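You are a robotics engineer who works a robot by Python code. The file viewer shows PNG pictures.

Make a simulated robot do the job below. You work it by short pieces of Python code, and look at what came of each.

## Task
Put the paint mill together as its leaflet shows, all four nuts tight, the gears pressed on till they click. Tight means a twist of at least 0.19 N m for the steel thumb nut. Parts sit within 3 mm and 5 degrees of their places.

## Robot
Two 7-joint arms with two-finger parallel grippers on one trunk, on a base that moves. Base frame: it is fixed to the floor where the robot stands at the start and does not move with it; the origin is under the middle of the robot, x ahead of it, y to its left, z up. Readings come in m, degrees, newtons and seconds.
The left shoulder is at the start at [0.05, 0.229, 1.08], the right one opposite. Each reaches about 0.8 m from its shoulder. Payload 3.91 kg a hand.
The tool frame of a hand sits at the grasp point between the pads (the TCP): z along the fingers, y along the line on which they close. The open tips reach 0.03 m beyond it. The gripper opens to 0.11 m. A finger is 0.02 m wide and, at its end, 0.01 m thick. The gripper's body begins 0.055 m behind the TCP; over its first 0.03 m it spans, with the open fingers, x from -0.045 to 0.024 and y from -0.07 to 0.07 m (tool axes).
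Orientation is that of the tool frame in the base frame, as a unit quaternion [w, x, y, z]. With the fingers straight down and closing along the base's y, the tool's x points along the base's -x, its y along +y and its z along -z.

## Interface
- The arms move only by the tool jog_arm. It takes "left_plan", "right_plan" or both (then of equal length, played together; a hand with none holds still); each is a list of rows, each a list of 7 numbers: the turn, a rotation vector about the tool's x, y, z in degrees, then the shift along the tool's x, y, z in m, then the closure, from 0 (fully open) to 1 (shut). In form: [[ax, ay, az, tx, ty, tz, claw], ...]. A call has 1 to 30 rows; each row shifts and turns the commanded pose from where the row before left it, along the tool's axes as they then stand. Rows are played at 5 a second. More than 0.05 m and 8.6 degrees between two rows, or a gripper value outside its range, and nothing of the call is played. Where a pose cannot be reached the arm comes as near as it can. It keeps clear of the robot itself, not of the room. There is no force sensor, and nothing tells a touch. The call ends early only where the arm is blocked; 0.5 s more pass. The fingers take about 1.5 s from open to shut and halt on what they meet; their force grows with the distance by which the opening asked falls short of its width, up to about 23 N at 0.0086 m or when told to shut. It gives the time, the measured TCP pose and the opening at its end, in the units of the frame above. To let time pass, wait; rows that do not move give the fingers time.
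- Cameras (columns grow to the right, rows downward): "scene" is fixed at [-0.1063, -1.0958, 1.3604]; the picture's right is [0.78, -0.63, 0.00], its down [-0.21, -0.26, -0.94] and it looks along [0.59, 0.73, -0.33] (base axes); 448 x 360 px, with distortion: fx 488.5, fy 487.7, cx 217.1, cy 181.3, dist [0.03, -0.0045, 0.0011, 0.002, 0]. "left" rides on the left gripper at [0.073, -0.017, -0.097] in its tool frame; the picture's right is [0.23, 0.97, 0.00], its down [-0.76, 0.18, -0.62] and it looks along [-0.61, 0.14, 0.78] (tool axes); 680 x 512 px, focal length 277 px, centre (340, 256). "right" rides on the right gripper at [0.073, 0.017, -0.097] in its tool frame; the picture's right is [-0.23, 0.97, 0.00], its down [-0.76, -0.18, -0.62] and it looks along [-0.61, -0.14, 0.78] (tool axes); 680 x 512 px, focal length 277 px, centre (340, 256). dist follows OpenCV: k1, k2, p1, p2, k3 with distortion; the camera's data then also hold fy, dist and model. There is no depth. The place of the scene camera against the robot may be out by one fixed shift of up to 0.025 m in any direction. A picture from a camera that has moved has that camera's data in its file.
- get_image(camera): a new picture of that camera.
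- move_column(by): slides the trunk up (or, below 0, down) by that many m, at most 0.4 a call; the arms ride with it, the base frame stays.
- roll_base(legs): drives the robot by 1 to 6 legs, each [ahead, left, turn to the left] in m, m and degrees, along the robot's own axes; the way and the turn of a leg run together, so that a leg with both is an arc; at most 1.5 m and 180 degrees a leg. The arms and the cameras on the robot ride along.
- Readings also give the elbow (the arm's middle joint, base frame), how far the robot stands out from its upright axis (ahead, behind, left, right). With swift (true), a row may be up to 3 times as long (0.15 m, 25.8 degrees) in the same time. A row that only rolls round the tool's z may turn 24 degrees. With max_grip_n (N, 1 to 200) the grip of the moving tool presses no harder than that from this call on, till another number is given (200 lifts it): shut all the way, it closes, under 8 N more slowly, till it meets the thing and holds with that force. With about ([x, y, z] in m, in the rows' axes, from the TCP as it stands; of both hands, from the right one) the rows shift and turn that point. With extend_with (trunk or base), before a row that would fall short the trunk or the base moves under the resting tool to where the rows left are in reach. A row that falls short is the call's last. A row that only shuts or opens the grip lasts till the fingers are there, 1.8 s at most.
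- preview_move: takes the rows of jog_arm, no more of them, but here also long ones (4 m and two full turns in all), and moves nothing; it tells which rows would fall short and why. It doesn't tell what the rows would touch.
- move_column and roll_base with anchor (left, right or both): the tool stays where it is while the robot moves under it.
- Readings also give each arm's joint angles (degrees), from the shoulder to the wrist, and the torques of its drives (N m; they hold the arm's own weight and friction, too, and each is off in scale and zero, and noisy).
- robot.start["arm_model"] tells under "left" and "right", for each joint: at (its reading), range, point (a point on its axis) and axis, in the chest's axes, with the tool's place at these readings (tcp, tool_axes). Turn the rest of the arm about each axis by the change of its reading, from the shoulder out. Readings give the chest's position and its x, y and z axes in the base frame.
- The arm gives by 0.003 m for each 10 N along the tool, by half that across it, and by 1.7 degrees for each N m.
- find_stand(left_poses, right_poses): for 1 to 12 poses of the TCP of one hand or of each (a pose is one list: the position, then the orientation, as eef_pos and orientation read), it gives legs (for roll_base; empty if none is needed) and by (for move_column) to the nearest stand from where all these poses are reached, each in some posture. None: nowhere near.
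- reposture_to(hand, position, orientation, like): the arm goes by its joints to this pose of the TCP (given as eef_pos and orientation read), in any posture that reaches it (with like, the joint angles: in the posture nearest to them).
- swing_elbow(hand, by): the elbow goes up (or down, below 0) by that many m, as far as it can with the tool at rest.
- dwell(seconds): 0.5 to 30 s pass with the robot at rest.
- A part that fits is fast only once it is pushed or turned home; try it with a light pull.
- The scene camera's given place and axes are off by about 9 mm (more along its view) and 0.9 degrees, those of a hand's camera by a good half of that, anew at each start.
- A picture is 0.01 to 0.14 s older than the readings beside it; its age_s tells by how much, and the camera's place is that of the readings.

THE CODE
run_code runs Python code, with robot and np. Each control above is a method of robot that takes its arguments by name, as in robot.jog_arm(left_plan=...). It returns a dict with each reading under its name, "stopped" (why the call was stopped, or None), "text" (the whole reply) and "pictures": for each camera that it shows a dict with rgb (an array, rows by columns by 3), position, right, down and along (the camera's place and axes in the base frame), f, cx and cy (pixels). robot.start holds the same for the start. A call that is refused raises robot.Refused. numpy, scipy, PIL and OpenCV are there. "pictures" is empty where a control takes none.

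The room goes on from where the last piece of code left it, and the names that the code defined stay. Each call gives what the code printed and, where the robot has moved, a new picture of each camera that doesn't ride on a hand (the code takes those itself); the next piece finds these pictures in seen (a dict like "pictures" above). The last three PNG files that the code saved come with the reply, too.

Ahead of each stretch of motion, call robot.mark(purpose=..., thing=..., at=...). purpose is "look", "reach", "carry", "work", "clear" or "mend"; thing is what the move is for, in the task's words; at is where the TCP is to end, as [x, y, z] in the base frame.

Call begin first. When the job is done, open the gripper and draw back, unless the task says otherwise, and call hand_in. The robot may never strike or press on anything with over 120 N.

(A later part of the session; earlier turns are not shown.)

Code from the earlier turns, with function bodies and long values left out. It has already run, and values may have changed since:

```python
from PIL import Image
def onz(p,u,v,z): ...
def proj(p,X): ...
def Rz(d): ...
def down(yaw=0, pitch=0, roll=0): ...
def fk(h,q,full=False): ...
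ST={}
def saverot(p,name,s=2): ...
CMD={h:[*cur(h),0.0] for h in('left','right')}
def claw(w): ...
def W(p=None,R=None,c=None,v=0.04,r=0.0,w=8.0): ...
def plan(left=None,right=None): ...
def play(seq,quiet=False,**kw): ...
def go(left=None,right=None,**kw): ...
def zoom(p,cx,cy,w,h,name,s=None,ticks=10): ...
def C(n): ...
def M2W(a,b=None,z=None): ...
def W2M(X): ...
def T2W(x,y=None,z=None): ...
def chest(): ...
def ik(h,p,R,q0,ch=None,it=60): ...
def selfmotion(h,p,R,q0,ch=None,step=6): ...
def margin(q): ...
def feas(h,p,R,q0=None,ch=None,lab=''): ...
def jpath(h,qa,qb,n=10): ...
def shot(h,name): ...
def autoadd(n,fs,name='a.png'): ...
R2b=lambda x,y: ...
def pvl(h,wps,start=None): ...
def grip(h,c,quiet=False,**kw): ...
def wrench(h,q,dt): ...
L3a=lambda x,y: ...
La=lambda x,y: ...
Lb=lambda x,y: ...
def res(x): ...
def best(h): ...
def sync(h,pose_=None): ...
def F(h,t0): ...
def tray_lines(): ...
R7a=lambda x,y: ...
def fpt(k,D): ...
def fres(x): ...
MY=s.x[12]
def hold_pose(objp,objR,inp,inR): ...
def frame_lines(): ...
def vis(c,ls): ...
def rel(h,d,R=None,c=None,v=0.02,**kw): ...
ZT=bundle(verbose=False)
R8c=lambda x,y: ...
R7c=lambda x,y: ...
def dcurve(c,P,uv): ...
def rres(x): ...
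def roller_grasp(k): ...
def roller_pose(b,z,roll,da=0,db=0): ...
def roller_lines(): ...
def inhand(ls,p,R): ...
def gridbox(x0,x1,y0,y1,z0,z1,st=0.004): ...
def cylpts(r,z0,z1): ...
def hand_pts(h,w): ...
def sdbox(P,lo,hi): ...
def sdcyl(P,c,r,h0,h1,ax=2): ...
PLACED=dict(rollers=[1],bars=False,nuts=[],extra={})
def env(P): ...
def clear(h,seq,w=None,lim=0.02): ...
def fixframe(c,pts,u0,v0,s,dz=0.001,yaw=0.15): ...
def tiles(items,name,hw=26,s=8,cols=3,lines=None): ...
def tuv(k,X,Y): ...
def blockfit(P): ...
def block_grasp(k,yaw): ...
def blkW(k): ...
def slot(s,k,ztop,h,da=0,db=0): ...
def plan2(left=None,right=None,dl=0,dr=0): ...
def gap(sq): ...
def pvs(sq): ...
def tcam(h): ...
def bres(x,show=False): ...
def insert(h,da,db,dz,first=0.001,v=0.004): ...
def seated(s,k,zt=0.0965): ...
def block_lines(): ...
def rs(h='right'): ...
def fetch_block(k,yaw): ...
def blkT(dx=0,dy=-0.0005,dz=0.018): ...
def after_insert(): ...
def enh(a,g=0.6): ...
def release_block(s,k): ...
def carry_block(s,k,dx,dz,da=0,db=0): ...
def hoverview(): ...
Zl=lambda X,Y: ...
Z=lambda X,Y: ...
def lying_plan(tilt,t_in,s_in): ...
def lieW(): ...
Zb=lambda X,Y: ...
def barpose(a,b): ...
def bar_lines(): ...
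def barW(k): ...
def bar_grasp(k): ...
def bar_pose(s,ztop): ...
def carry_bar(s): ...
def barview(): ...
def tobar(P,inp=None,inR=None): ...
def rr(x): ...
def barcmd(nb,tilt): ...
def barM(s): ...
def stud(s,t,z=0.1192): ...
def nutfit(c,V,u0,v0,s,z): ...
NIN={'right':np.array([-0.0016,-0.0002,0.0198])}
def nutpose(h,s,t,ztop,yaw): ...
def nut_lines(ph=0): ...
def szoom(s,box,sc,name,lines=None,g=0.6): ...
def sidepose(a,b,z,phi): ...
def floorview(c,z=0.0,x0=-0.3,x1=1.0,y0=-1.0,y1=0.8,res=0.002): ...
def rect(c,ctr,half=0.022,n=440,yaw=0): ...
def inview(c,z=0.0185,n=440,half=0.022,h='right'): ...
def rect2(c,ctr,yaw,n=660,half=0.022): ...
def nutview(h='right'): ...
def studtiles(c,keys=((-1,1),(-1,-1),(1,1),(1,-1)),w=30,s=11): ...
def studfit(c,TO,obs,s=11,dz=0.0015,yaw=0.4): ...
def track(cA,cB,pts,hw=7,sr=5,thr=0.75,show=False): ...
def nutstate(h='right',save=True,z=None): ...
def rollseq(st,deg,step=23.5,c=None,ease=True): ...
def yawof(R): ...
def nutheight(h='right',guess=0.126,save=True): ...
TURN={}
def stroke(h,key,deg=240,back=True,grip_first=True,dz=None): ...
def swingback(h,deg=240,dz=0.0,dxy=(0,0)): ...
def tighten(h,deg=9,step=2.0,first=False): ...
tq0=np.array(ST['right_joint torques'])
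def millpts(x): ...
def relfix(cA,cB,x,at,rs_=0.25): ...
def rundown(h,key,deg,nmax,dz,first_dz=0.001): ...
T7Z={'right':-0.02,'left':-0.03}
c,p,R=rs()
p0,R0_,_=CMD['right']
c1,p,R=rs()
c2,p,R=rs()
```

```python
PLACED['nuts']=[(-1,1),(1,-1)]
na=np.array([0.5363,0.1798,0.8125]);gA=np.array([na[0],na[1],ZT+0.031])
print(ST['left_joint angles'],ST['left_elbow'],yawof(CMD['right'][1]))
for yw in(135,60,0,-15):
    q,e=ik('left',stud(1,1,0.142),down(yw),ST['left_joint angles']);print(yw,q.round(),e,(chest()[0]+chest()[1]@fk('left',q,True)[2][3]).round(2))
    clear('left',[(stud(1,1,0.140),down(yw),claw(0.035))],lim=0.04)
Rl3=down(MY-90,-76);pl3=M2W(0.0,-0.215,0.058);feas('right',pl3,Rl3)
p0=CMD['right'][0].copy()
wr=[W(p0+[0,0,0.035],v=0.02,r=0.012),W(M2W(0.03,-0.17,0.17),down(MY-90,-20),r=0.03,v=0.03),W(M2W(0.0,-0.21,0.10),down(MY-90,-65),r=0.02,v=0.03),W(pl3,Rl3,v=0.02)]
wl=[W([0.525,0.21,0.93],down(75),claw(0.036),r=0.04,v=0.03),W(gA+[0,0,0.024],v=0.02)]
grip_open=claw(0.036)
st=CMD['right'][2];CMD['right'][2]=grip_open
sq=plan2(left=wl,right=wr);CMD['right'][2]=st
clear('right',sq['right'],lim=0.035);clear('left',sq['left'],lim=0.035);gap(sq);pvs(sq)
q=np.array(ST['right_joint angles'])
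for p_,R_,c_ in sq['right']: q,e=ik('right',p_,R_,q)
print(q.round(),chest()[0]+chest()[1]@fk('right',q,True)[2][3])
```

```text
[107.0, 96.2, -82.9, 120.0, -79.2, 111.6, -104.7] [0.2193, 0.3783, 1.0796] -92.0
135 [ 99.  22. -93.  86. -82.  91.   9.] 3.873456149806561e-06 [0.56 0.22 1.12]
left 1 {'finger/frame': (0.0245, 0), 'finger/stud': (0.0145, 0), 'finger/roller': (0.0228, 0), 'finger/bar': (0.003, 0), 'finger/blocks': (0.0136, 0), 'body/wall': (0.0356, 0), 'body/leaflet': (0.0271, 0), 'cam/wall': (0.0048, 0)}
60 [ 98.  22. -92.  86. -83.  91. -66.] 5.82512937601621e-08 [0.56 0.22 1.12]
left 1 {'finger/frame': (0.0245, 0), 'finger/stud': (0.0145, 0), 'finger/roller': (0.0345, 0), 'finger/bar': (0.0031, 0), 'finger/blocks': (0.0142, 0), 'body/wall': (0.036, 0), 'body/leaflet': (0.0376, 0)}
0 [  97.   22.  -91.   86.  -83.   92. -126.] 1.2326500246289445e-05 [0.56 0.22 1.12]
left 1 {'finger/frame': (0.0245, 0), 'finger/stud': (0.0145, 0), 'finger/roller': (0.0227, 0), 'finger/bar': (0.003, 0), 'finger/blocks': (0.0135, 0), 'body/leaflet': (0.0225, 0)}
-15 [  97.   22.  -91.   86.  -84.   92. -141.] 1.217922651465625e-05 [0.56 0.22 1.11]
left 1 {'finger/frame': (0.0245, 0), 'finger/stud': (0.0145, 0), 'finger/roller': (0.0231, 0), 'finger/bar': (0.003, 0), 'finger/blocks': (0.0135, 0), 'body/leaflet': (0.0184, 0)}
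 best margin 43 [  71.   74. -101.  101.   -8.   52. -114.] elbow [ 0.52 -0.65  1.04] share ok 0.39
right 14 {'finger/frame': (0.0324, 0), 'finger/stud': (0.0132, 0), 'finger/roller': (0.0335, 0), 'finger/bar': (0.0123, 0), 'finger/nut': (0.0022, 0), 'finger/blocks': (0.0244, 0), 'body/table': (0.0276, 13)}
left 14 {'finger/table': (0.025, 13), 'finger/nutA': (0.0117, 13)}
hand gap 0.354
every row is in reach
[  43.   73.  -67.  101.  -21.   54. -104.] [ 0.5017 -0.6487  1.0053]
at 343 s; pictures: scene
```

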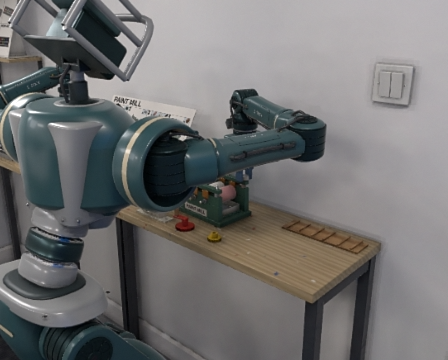

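```python
robot.mark(purpose='clear',thing='steel thumb nut',at=(p0+[0,0,0.035]).tolist())
grip('right',grip_open,quiet=True)
robot.mark(purpose='reach',thing='steel thumb nut',at=gA.tolist())
play(sq)
c,p,R=rs();print(c['name'])
u_=proj(c,M2W(0.0,-0.03,0.03))[0];print(u_)
Image.fromarray(enh(zoom(c,u_[0],max(u_[1],56),140,110,None,9),0.55)).save('b.png');saverot(c,'c.png')
cl,pl_,Rl_=rs('left');print(cl['name'],Rl_.T@(na-pl_));Image.fromarray(inview(cl,pl_[2]-0.8122,880,h='left')).save('a.png')
```

```text
left t 346.7 n 14 pos [0.5354, 0.1788, 0.8522] err mm [-0.9 -1.   0.2] deg [ 0.2 -0.  -0.1] w 0.0362 q [86.3, 77.8, -94.5, 134.7, -96.4, 84.9, -58.2] tq [5.24, -0.78, 5.58, 0.98, 0.15, -0.04, -0.08]
right t 346.7 n 14 pos [0.7178, -0.3055, 0.8575] err mm [-3.1  0.3  2.6] deg [ 0.3 -0.3 -0.5] w 0.0364 q [43.4, 73.8, -67.6, 101.8, -19.7, 52.7, -104.6] tq [7.97, 5.92, 6.25, 1.87, 0.75, 0.23, -0.09]
R102
[335.291  115.9813]
None raw u = 404.5 - X/9 ; v = 169.5 - Y/9
L103 [-0.0007 -0.0002  0.04  ]
at 347 s; pictures: scene, b.png, c.png, a.png
```

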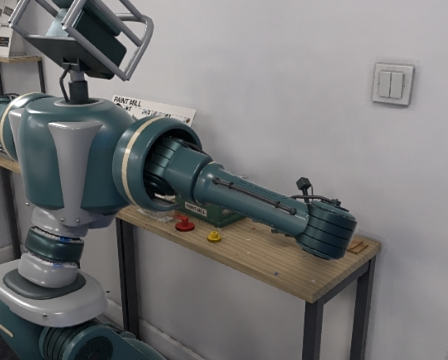

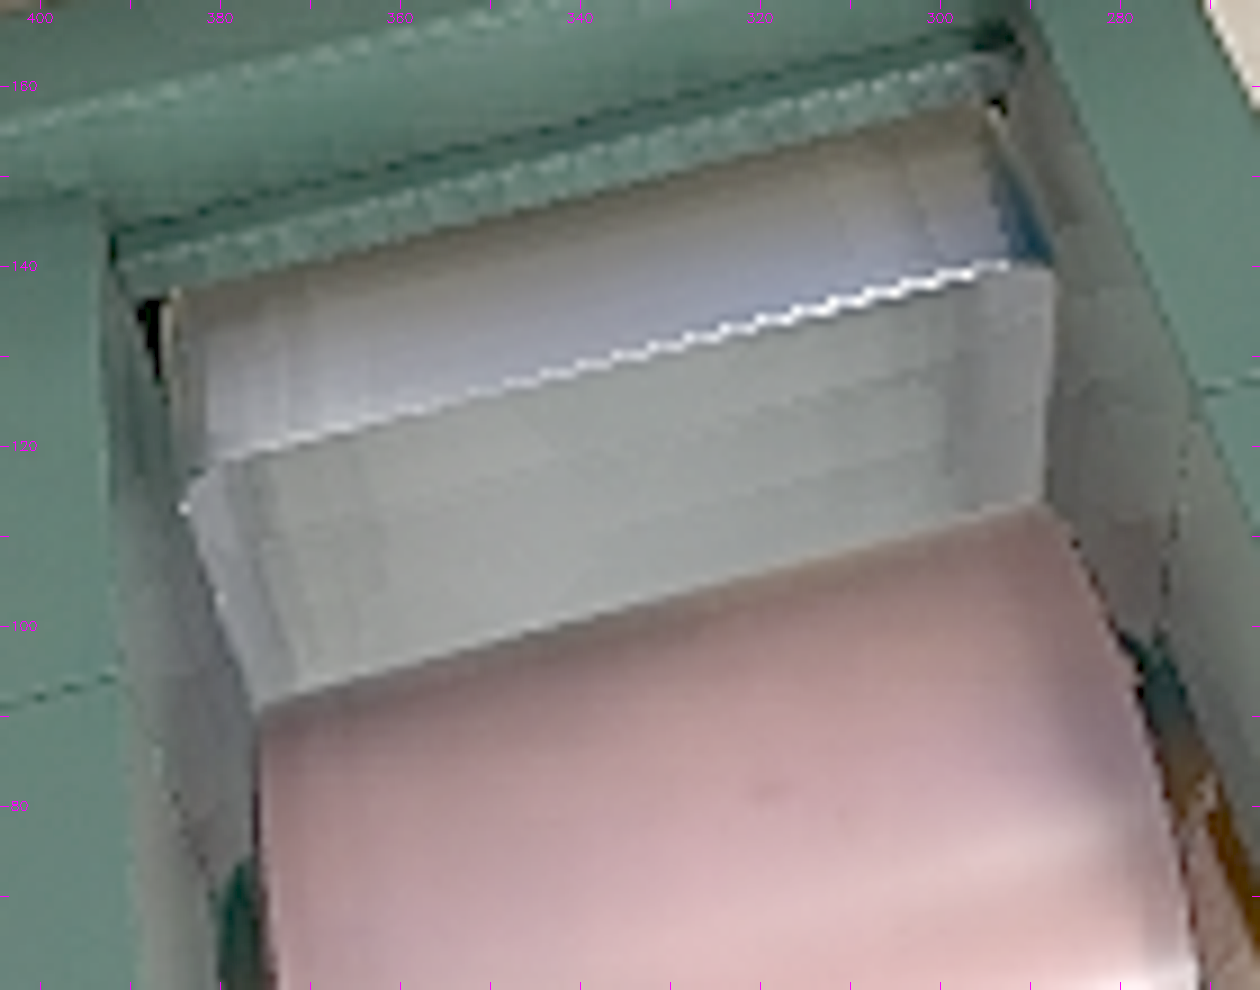

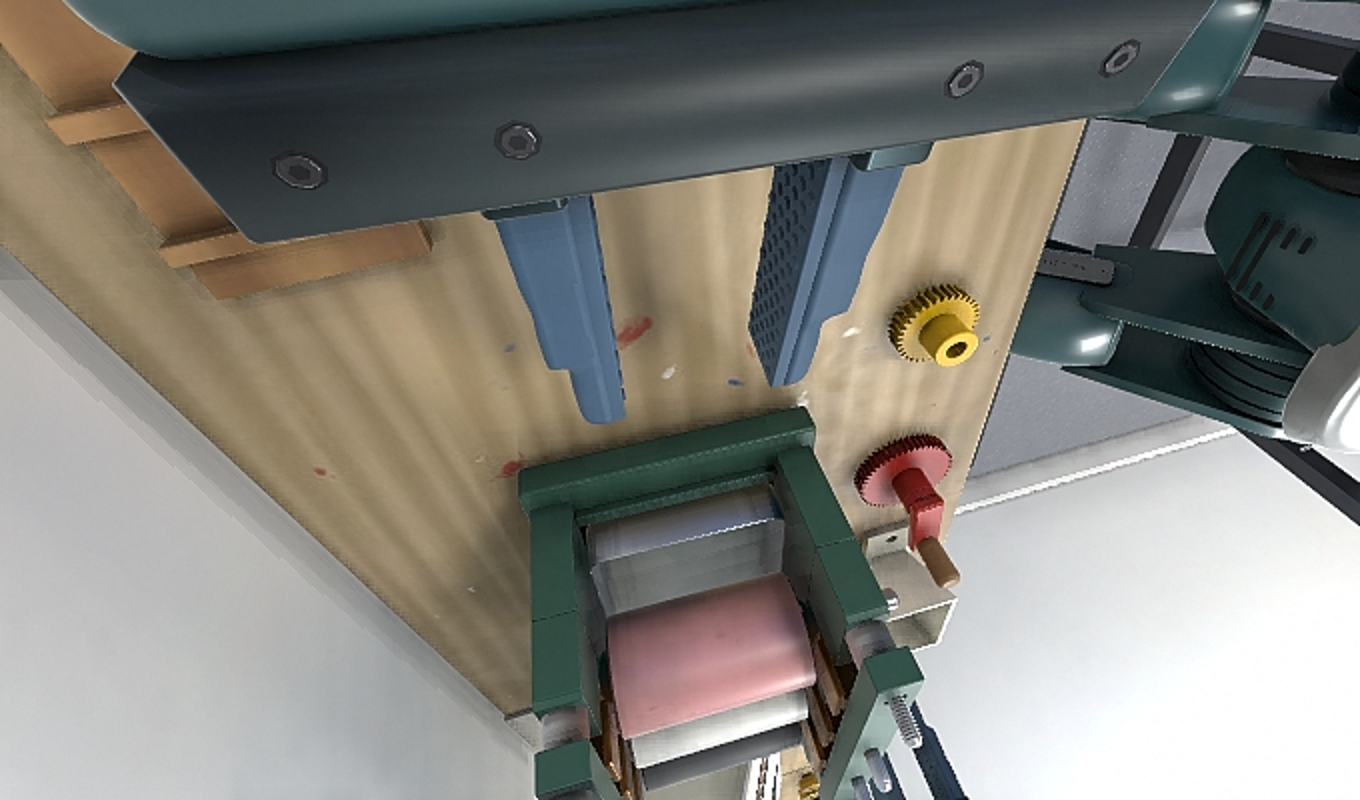

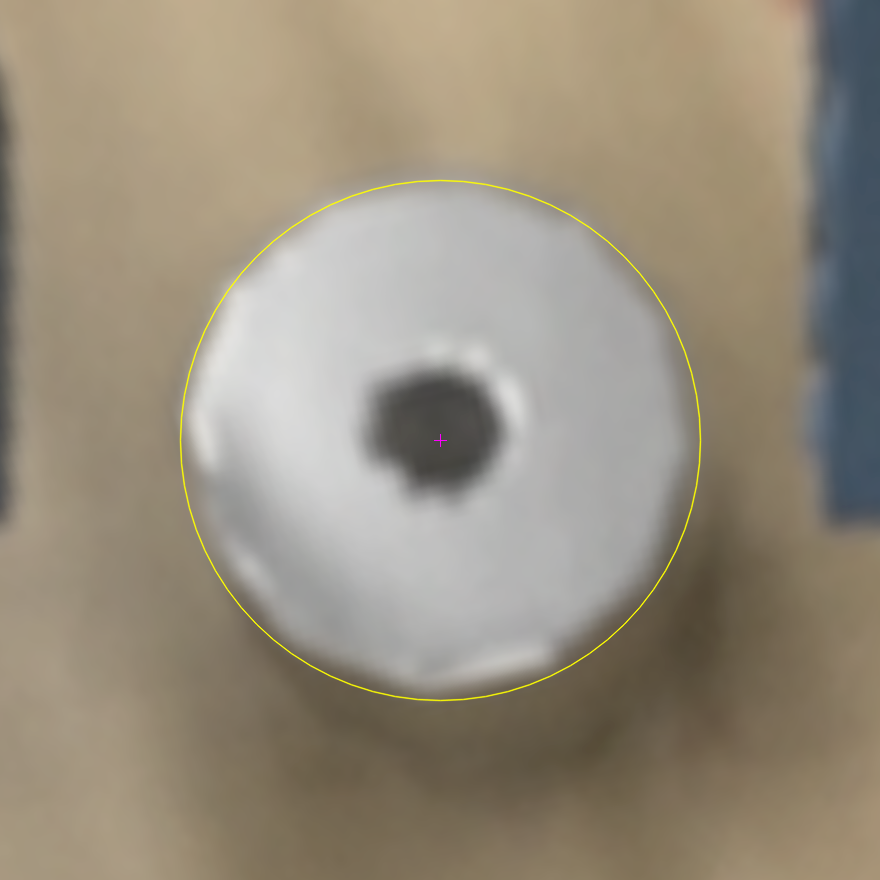

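```python
saverot(cl,'c.png')
g=CMD['left'][0]+CMD['left'][1]@[-0.0003,0.0002,0];g[2]=ZT+0.0328
robot.mark(purpose='reach',thing='steel thumb nut',at=g.tolist())
t0=np.array(ST['left_joint torques'])
go(left=[W(g,c=claw(0.033),v=0.01)]);print(F('left',t0))
grip('left',1.0,max_grip_n=12)
c2,p,R=rs('left');z2=p[2]-0.8122;print(c2['name'],z2)
NIN['left']=np.array([0,0,z2])
robot.mark(purpose='carry',thing='steel thumb nut',at=nutpose('left',1,1,0.125,127)[0].tolist())
go(left=[W(g+[0.006,-0.006,0.034],v=0.012)])
c3,p,R=rs('left');print(c3['name'])
Image.fromarray(np.hstack([inview(c2,z2,660,h='left'),inview(c3,z2,660,h='left')])).save('a.png')
```

```text
left t 347.8 n 4 pos [0.5375, 0.1798, 0.8295] err mm [ 1.3 -0.3 -0.3] deg [ 0.3 -0.  -0.1] w 0.0335 q [83.2, 77.1, -96.3, 133.8, -100.3, 81.9, -57.9] tq [4.78, 0.59, 5.22, 1.47, 0.06, -0.18, -0.14]
(array([-2.885 ,  1.5474, -1.1639]), array([-0.3134, -0.6391, -0.0581]))
left t 348.8 n 1 pos [0.5375, 0.1799, 0.8296] err mm [ 1.3 -0.2 -0.2] deg [ 0.3 -0.  -0.1] w 0.0236 q [83.2, 77.2, -96.3, 133.8, -100.2, 81.9, -58.0] tq [5.07, 0.29, 5.34, 1.68, 0.07, -0.04, -0.11]
L104 0.01762531128565148
left t 349.9 n 4 pos [0.5425, 0.1718, 0.8642] err mm [ 0.3 -2.3  0.4] deg [ 0.3 -0.  -0.1] w 0.0235 q [86.8, 76.0, -92.3, 134.3, -94.5, 86.8, -57.0] tq [5.35, -1.11, 5.86, 0.95, 0.21, -0.02, -0.12]
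L105
at 350 s; pictures: scene, c.png, a.png
```

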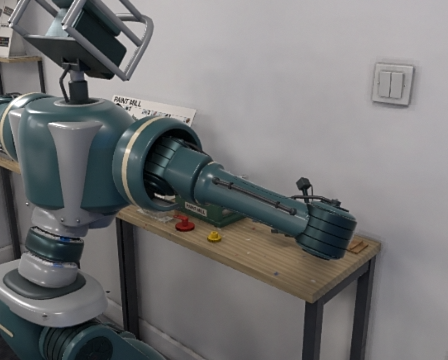

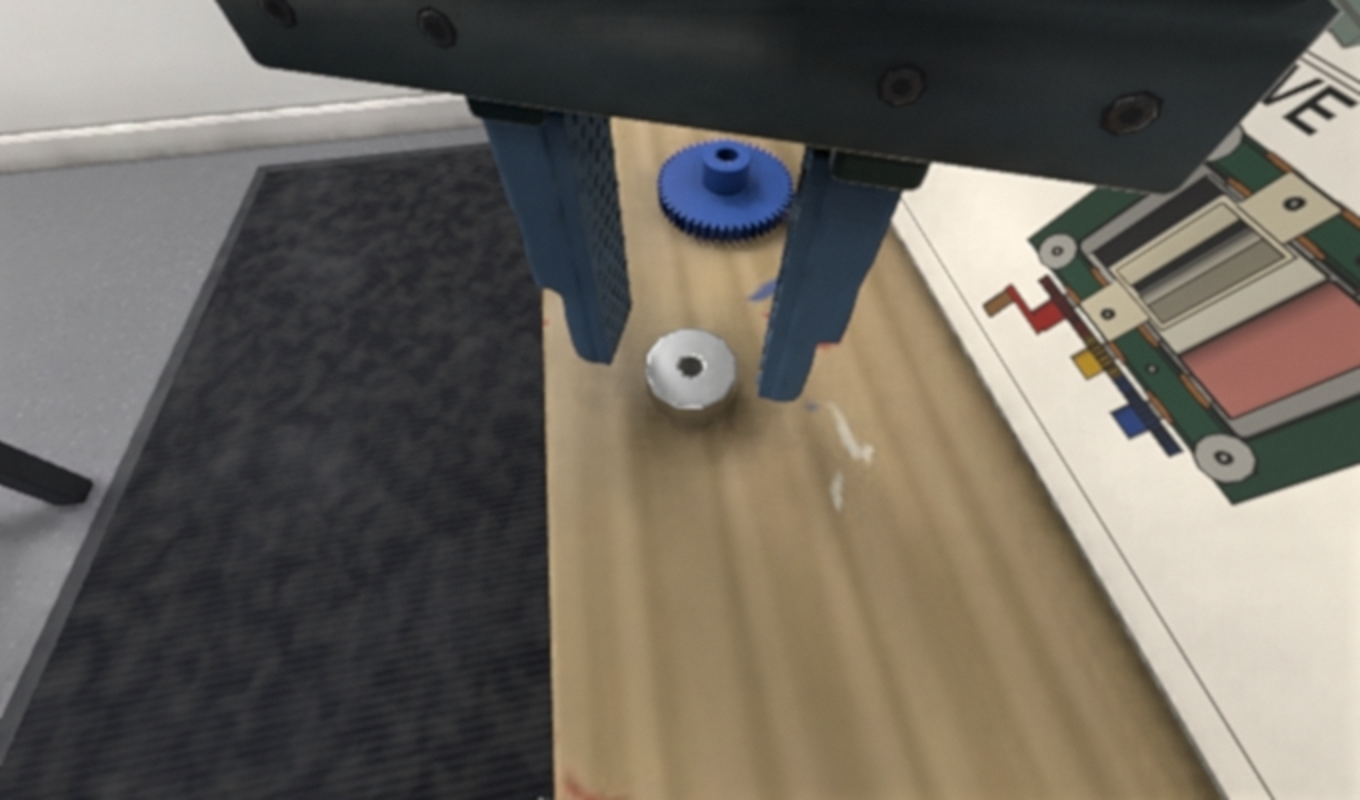

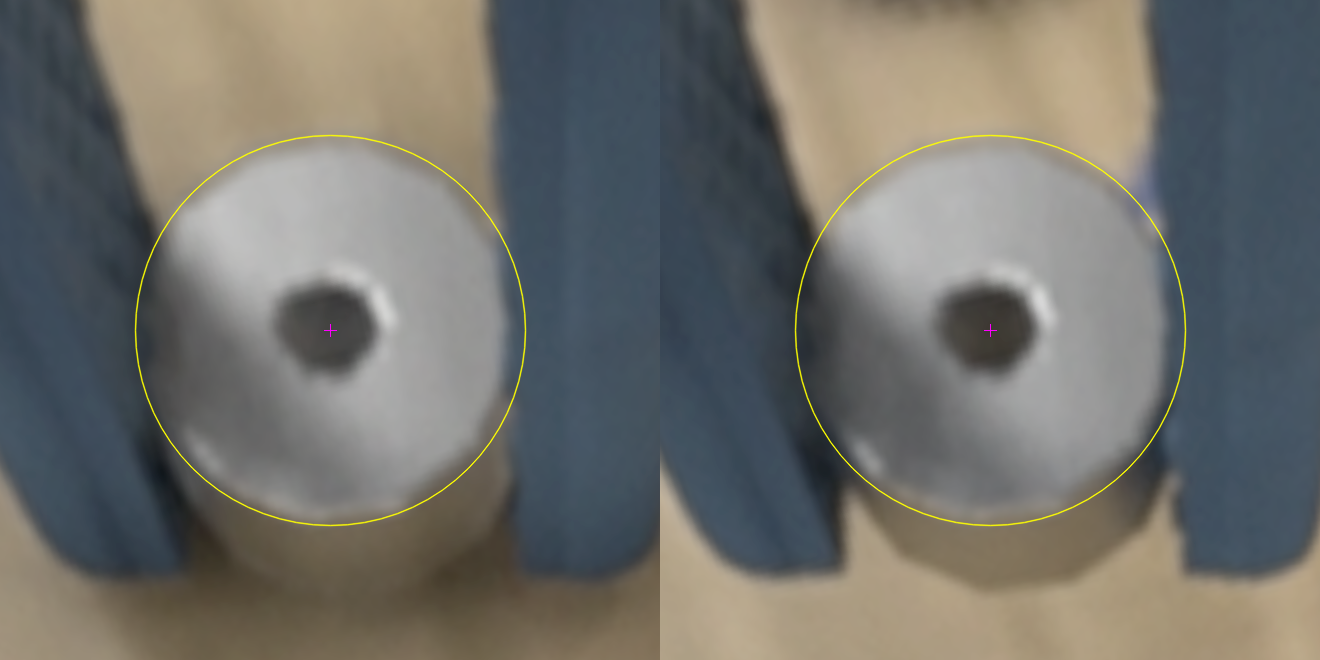

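```python
NIN['left']=np.array([-0.0001,0.0,0.0176])
Xf=onz(C('L103'),679.5-541/2,399.5-798/2,0.01);print(Xf)
T_=[]
for n in('L103','L104','L105'):
    cc=C(n);print(proj(cc,Xf));T_.append(enh(np.array(Image.fromarray(cc['rgb']).crop((370,0,480,110)).resize((440,440),Image.BICUBIC).rotate(180)),0.5))
Image.fromarray(np.hstack(T_)).save('a.png');saverot(C('L105'),'c.png')
```

```text
[0.3544 0.0415 0.01  ]
[[409.    0.5]]
[[411.5115  -1.719 ]]
[[410.7585   4.0715]]
at 350 s; pictures: a.png, c.png
```

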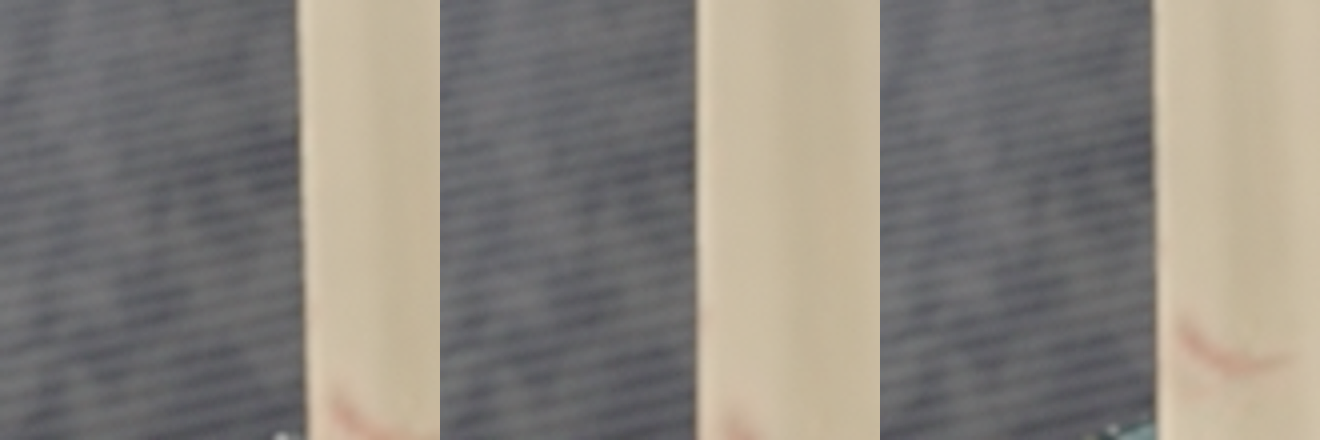

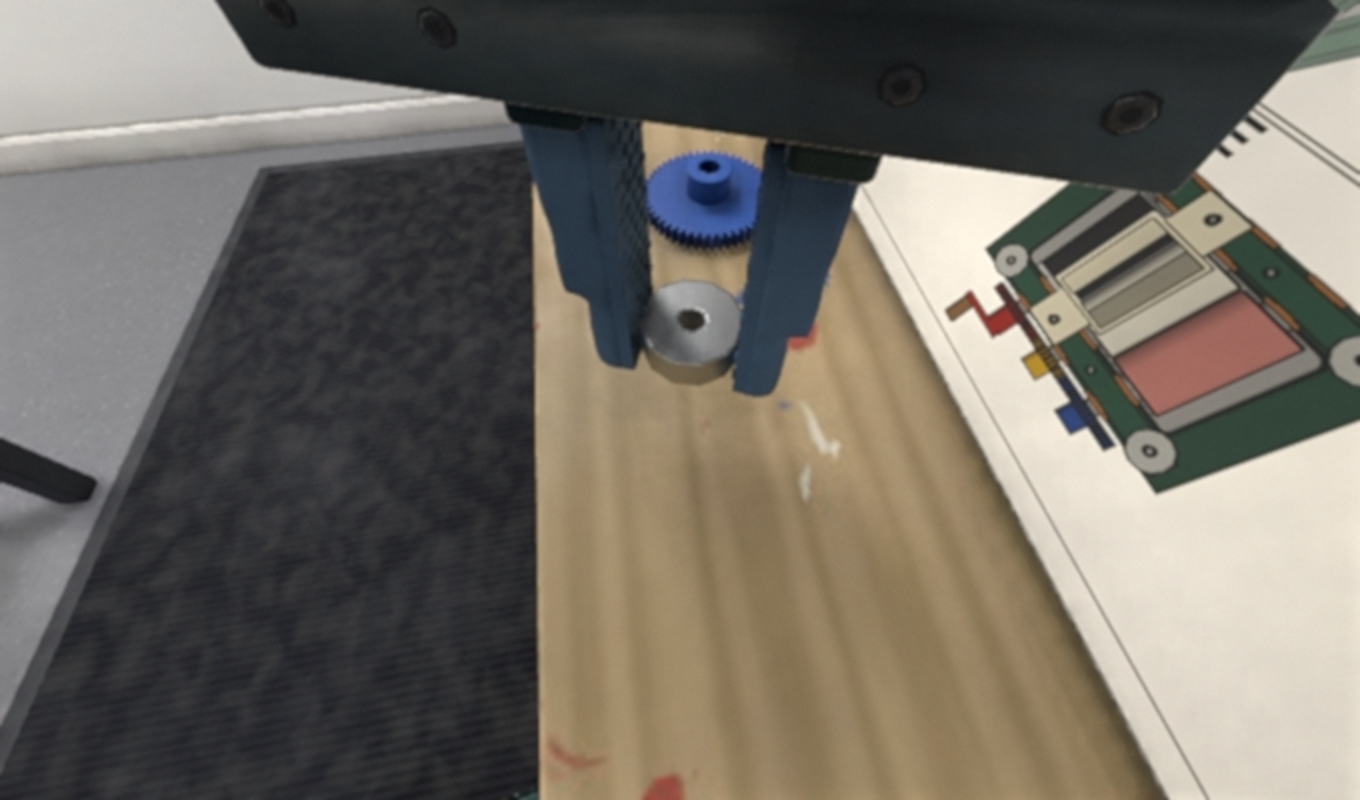

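```python
del PLACED['extra']['nutA']
pa,Ra=nutpose('left',1,1,0.1192+0.013+0.036,124)
wp=[W([0.575,0.10,0.955],down(85),r=0.04,v=0.025),W([0.675,-0.015,0.987],down(108),r=0.035,v=0.025),W(pa,Ra,v=0.022)]
sq=plan(left=wp);clear('left',sq['left'],0.024,lim=0.04);gap({'left':sq['left'],'right':[tuple(CMD['right'])]*len(sq['left'])})
if pvs(sq): play(sq)
c,p,R=nutview('left')
TO=studtiles(c,((1,1),(-1,1)))
```

```text
left 16 {'finger/nut': (0.0323, 9), 'finger/stud': (0.0359, 10), 'body/leaflet': (0.0346, 15), 'cam/wall': (0.0174, 15), 'body/wall': (0.0335, 15)}
hand gap 0.272
every row is in reach
left t 353.6 n 16 pos [0.7509, -0.0116, 0.9812] err mm [ 0.  -1.9 -1.5] deg [-0.   0.2 -0.2] w 0.0235 q [102.4, 20.9, -90.5, 83.8, -78.8, 95.2, -3.1] tq [11.3, -0.91, 7.17, -1.03, 0.0, -0.16, -0.17]
L106 nut top (mill) [0.0513 0.0771 0.1673] w 0.0235
a.png raw u = 439.5 - X/5 ; v = 299.5 - Y/5
None raw u = 404.5 - X/9 ; v = 254.5 - Y/9
(1, 1) model at tile px [151. 157.]
(-1, 1) model at tile px [486. 158.]
at 354 s; pictures: scene, b.png, c.png, a.png
```

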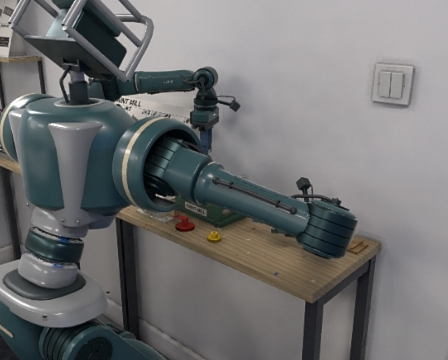

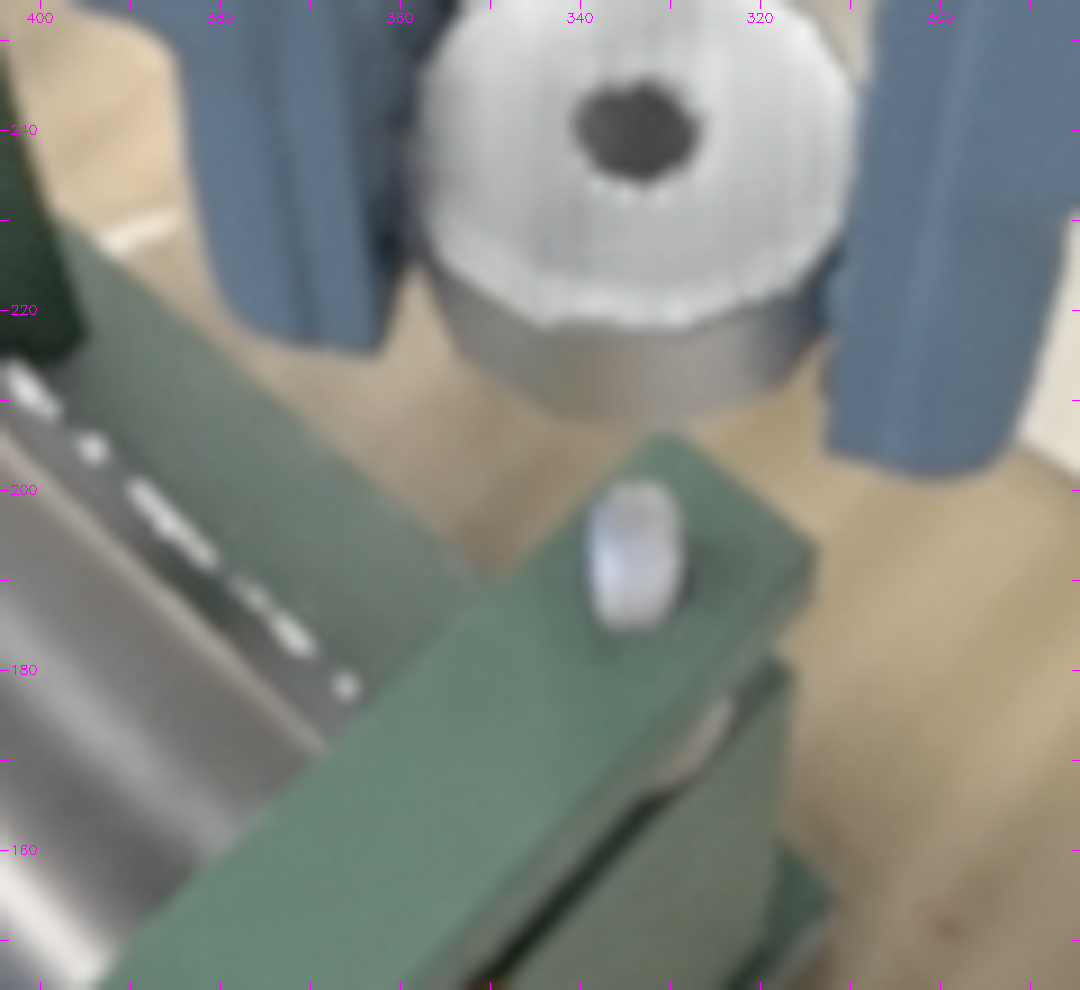

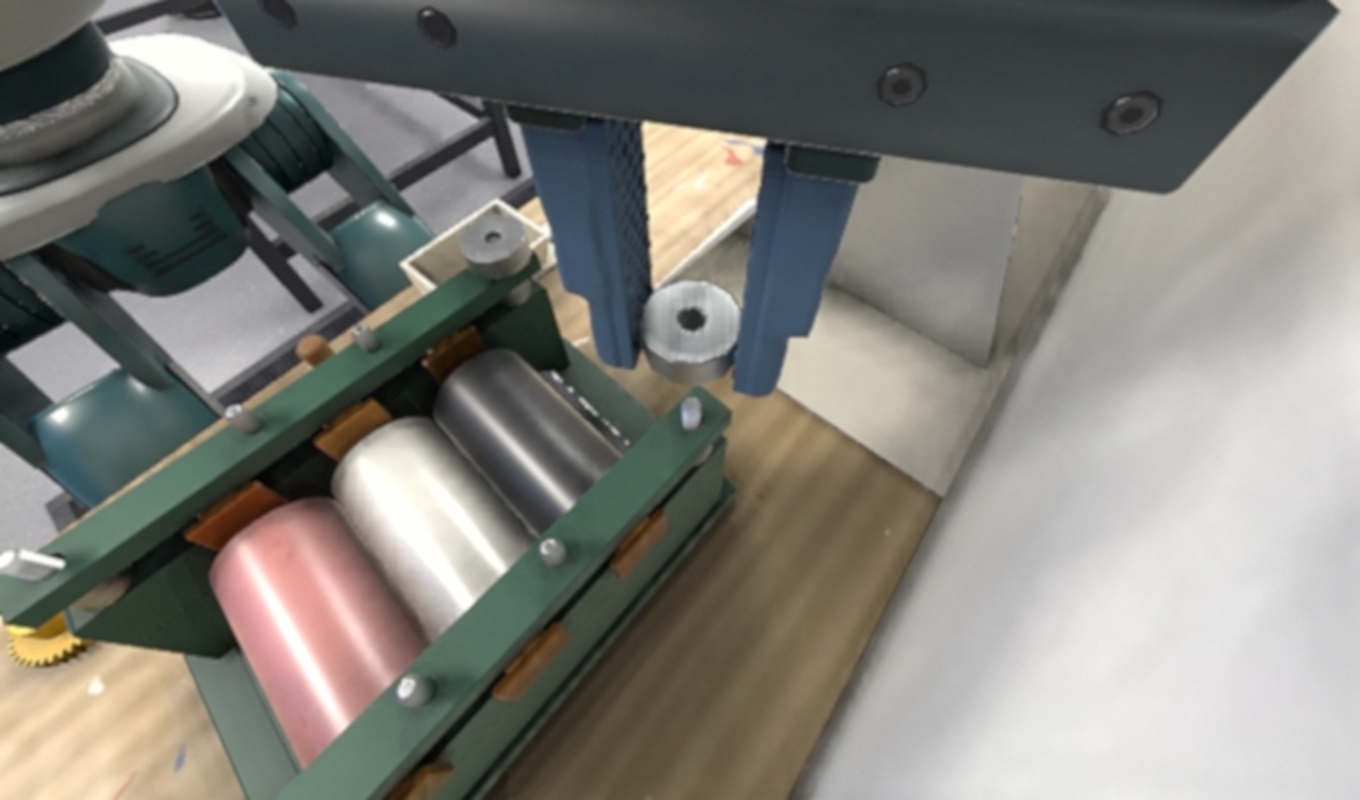

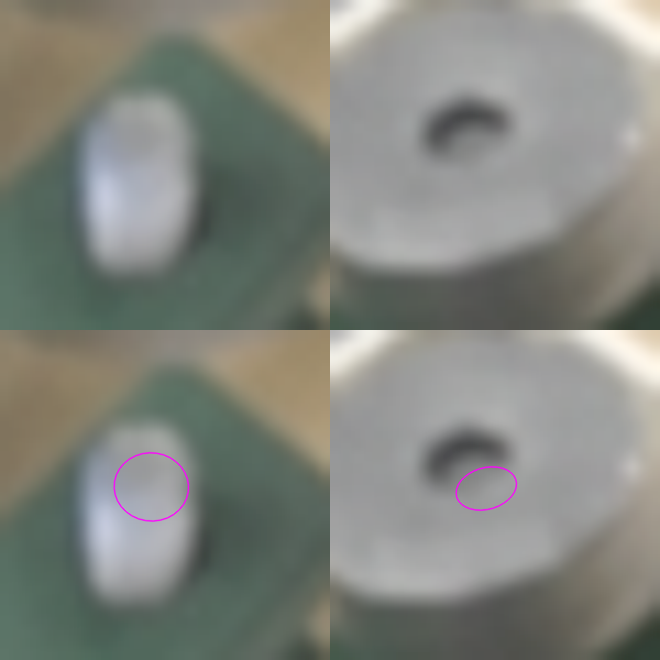

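```python
tip,x=studfit(c,TO,[(141,127),(470,146)],yaw=0.8)
nb_=p+R@(NIN['left']+[0,0,0.013]);d=W2M(tip)-W2M(nb_);print('tip',W2M(tip),'diff mm',d*1000)
cH=c;xH=x;tipH=tip
go(left=[W(CMD['left'][0]+Rz(MY)@[d[0],d[1],d[2]+0.002],v=0.009)])
tq0=np.array(ST['left_joint torques'])
c,p,R,tip,d=nutstate('left')
```

```text
frame offset mm [-0.8  0.4  0.2] yaw 0.54 res px [ 0. -0. -0.  0.]
tip [0.0503 0.079  0.1195] diff mm [ -0.9653   1.9386 -34.8184]
left t 354.9 n 5 pos [0.7509, -0.0083, 0.9505] err mm [ 1.1 -0.5  0.6] deg [-0.   0.2 -0.3] w 0.0235 q [99.5, 21.7, -92.0, 85.8, -81.2, 92.1, -2.5] tq [11.84, -0.34, 7.09, -0.1, -0.01, -0.13, -0.05]
34 pts, 14 good, shift mm [ 0.3  0.4 -0.1] rot [-0.05 -0.23 -0.07] median res 1.82
L107 tip - nut bottom mm [-0.3 -0.  -3.4] tip in tool [-0.2  0.2 34. ] F [0. 0. 0.] w 0.0235 tq7 -0.05
None raw u = 399.5 - X/6 ; v = 259.5 - Y/6
at 355 s; pictures: scene, b.png
```

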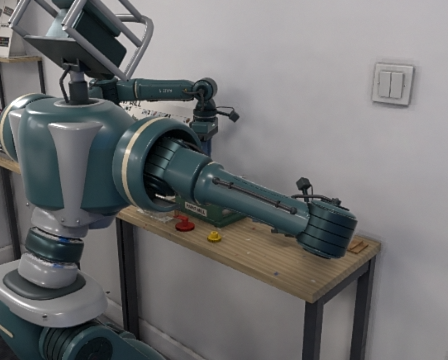

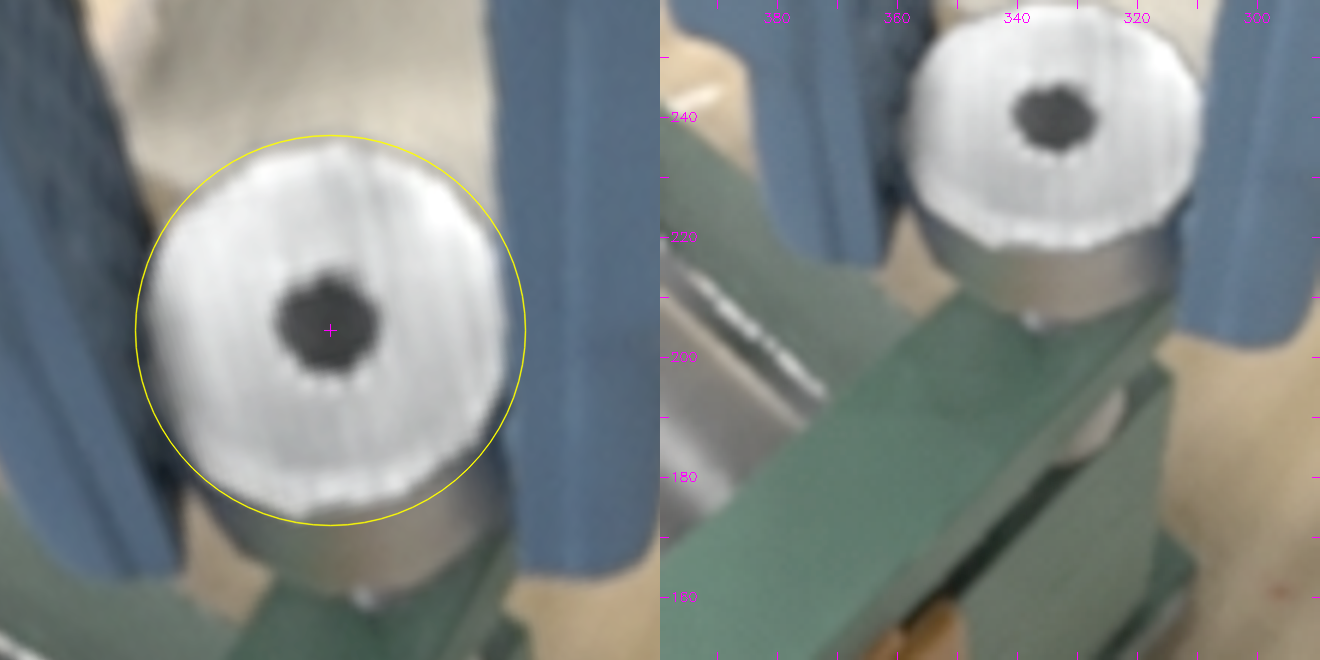

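```python
robot.mark(purpose='work',thing='steel thumb nut',at=(CMD['left'][0]+[0,0,-0.0128]).tolist())
insert('left',-0.0002,0.0001,0.0132,v=0.0025)
c,p,R,tip,d=nutstate('left')
full=rollseq(CMD['left'],135);clear('left',full,0.036,lim=0.03);pvs({'left':full})
```

```text
left t 356.6 n 7 pos [0.7494, -0.0089, 0.9403] err mm [-0.2 -1.2  3.6] deg [-0.3 -0.2 -0.2] w 0.0236 q [98.5, 21.9, -92.5, 86.3, -82.2, 91.0, -2.3] tq [8.64, -1.3, 4.59, 0.92, 0.64, 0.18, -0.06]
force (mill axes) [-2.9 -0.7 -6.7] [ 0.06  0.14 -0.01]
30 pts, 14 good, shift mm [-0.5  0.3  1. ] rot [-0.13 -0.13  0.19] median res 1.44
L108 tip - nut bottom mm [-0.5  0.6  7.7] tip in tool [-0.8  0.1 22.9] F [-2.9 -0.7 -6.7] w 0.0236 tq7 -0.06
None raw u = 399.5 - X/6 ; v = 259.5 - Y/6
left 7 {'finger/frame': (0.0243, 6), 'finger/stud': (0.0128, 3), 'finger/roller': (0.0227, 5), 'finger/bar': (0.0028, 6), 'finger/blocks': (0.0133, 6), 'body/leaflet': (0.0162, 4)}
every row is in reach
at 357 s; pictures: scene, b.png
```

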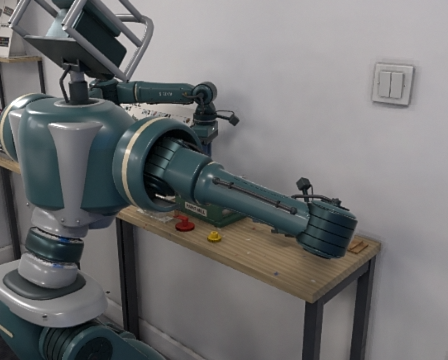

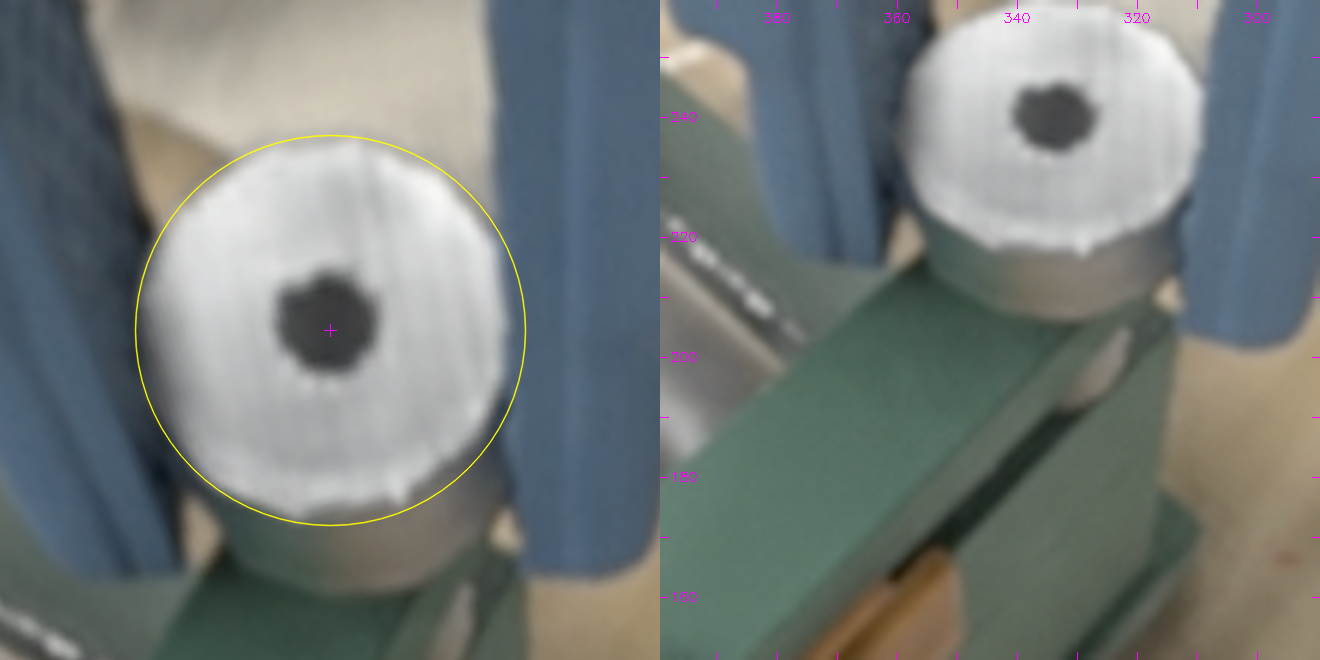

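```python
tqF=tq0.copy()
t7=stroke('left','RL',135,grip_first=False);print(ST['left_joint angles'])
rel('left',[0,0,0.0062],v=0.003)
print(F('left',tq0))
c,p,R=rs('left');saverot(c,'c.png')
```

```text
RL turned 135 tq7 -0.16 w 0.0235 F [-5.1 -0.8 -3.8] err [ 0.6 -1.6  2.1] [-0.  -0.5  0.2]
[95.2, 21.9, -88.2, 86.4, -85.6, 93.8, -136.5]
left t 359.4 n 4 pos [0.7501, -0.0092, 0.939] err mm [ 0.5 -1.5 -3.9] deg [-0.1 -0.2  0.1] w 0.024 q [95.3, 22.0, -88.1, 86.5, -85.4, 93.9, -136.6] tq [13.96, 0.4, 8.33, 0.02, 0.67, 0.9, -0.15]
(array([-4.0435,  2.7503,  6.6557]), array([-0.0658,  0.3524, -0.0947]))
at 359 s; pictures: scene, c.png
```

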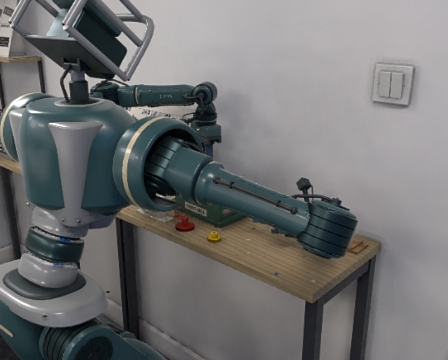

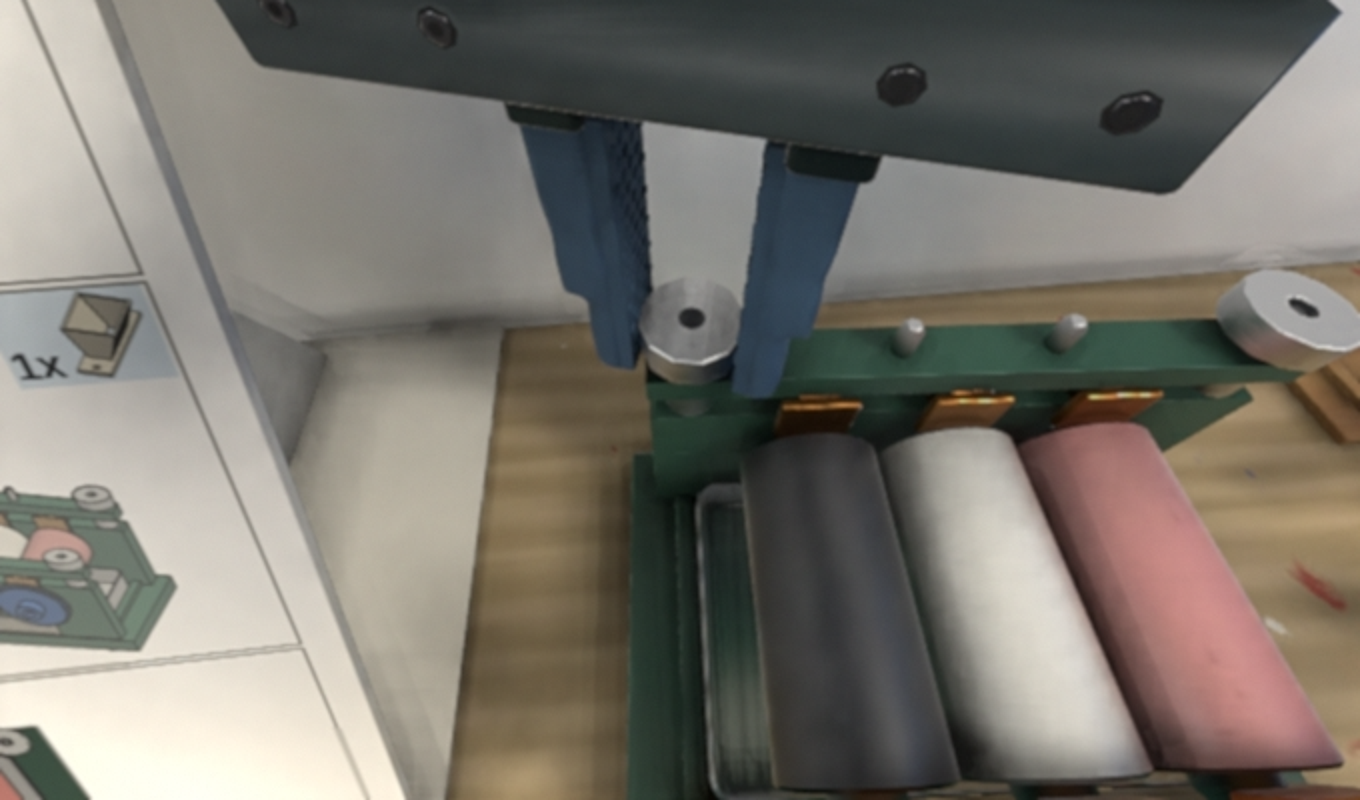

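```python
T7Z['left']=-0.12
robot.mark(purpose='work',thing='steel thumb nut',at=(CMD['left'][0]+[0,0,-0.004]).tolist())
def rundown(h,key,deg,nmax,dz,first_dz=0.001,thr=0.14):
    for i in range(nmax):
        swingback(h,deg,first_dz if i==0 else dz)
        t7=stroke(h,key,deg)
        if abs(t7-T7Z[h])>thr and TURN[key]>1200: print('seated');return True
    return False
ok=rundown('left','RL',135,11,0.0003,0.0015)
c,p,R=rs('left');print(c['name'],W2M(p));Image.fromarray(inview(c,0.020,660,h='left')).save('b.png')
```

```text
RL turned 270 tq7 -0.14 w 0.0236 F [-7.   1.9  0.1] err [ 1.9 -2.   0.6] [-0.  -0.5  0.1]
RL turned 405 tq7 -0.2 w 0.0235 F [-7.9  1.9  1.9] err [ 1.  -1.6 -0.2] [-0.2 -0.4 -0.3]
RL turned 540 tq7 -0.15 w 0.0237 F [-6.7  0.8  0.3] err [ 1.6 -1.2 -1.2] [ 0.1 -0.1  0.2]
RL turned 675 tq7 -0.18 w 0.0235 F [-7.9  1.6  0.2] err [ 1.4 -2.6  0.1] [ 0.1 -0.5 -0. ]
RL turned 810 tq7 -0.14 w 0.0237 F [-8.2  1.4 -0.3] err [ 2.3 -2.5  1.6] [ 0.1 -0.2 -0.1]
RL turned 945 tq7 -0.17 w 0.0235 F [-9.6  2.6 -0.7] err [ 1.5 -1.   1. ] [-0.2 -0.7  0.1]
RL turned 1080 tq7 -0.12 w 0.0235 F [-8.3 -0.1  2.3] err [ 1.6 -3.1 -1.5] [ 0.2 -0.5  0.3]
RL turned 1215 tq7 -0.1 w 0.0238 F [-7.8  1.7  0.3] err [ 0.8 -1.8  0.2] [-0.  -0.3  0.1]
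RL turned 1350 tq7 -0.09 w 0.0236 F [-7.8  0.5 -1. ] err [ 2.5 -1.6  0.7] [-0.  -0.3  0.1]
RL turned 1485 tq7 -0.02 w 0.0252 F [ 1.2  1.1 -0.5] err [ 0.1 -1.8 -0. ] [-0.1  0.2 -0.3]
RL turned 1620 tq7 -0.18 w 0.0256 F [ 2.5  0.1 -0.3] err [-0.7 -2.  -0.4] [-0.1  0.2 -0.1]
L110 [0.0495 0.0783 0.1411]
at 416 s; pictures: scene, b.png
```

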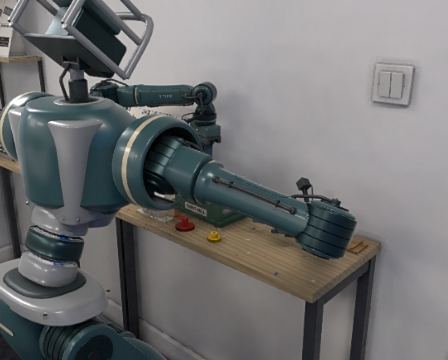

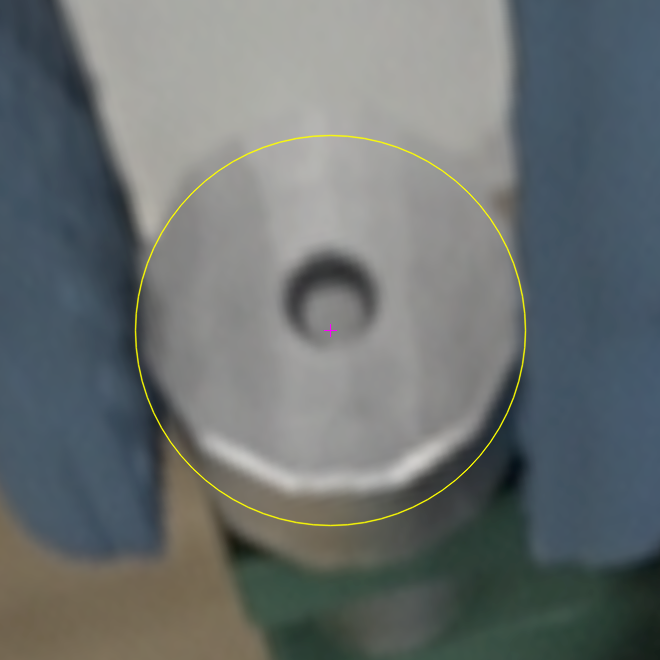

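```python
swingback('left',22.5,0.0)
p0,R0_,_=CMD['left'];play({'left':[(p0,R0_,1.0)]},quiet=True,max_grip_n=200)
c1,p,R=rs('left');print(ST['left_gripper_width'],ST['left_joint torques'][6])
t7=tighten('left',14)
c2,p,R=rs('left');Image.fromarray(np.hstack([inview(c1,0.020,660,h='left'),inview(c2,0.020,660,h='left')])).save('b.png')
```

```text
0.0236 -0.14
tq7 -0.33 w 0.0245 q7 -127.9 err [-0.3 -0.1  0.3]
at 419 s; pictures: scene, b.png
```

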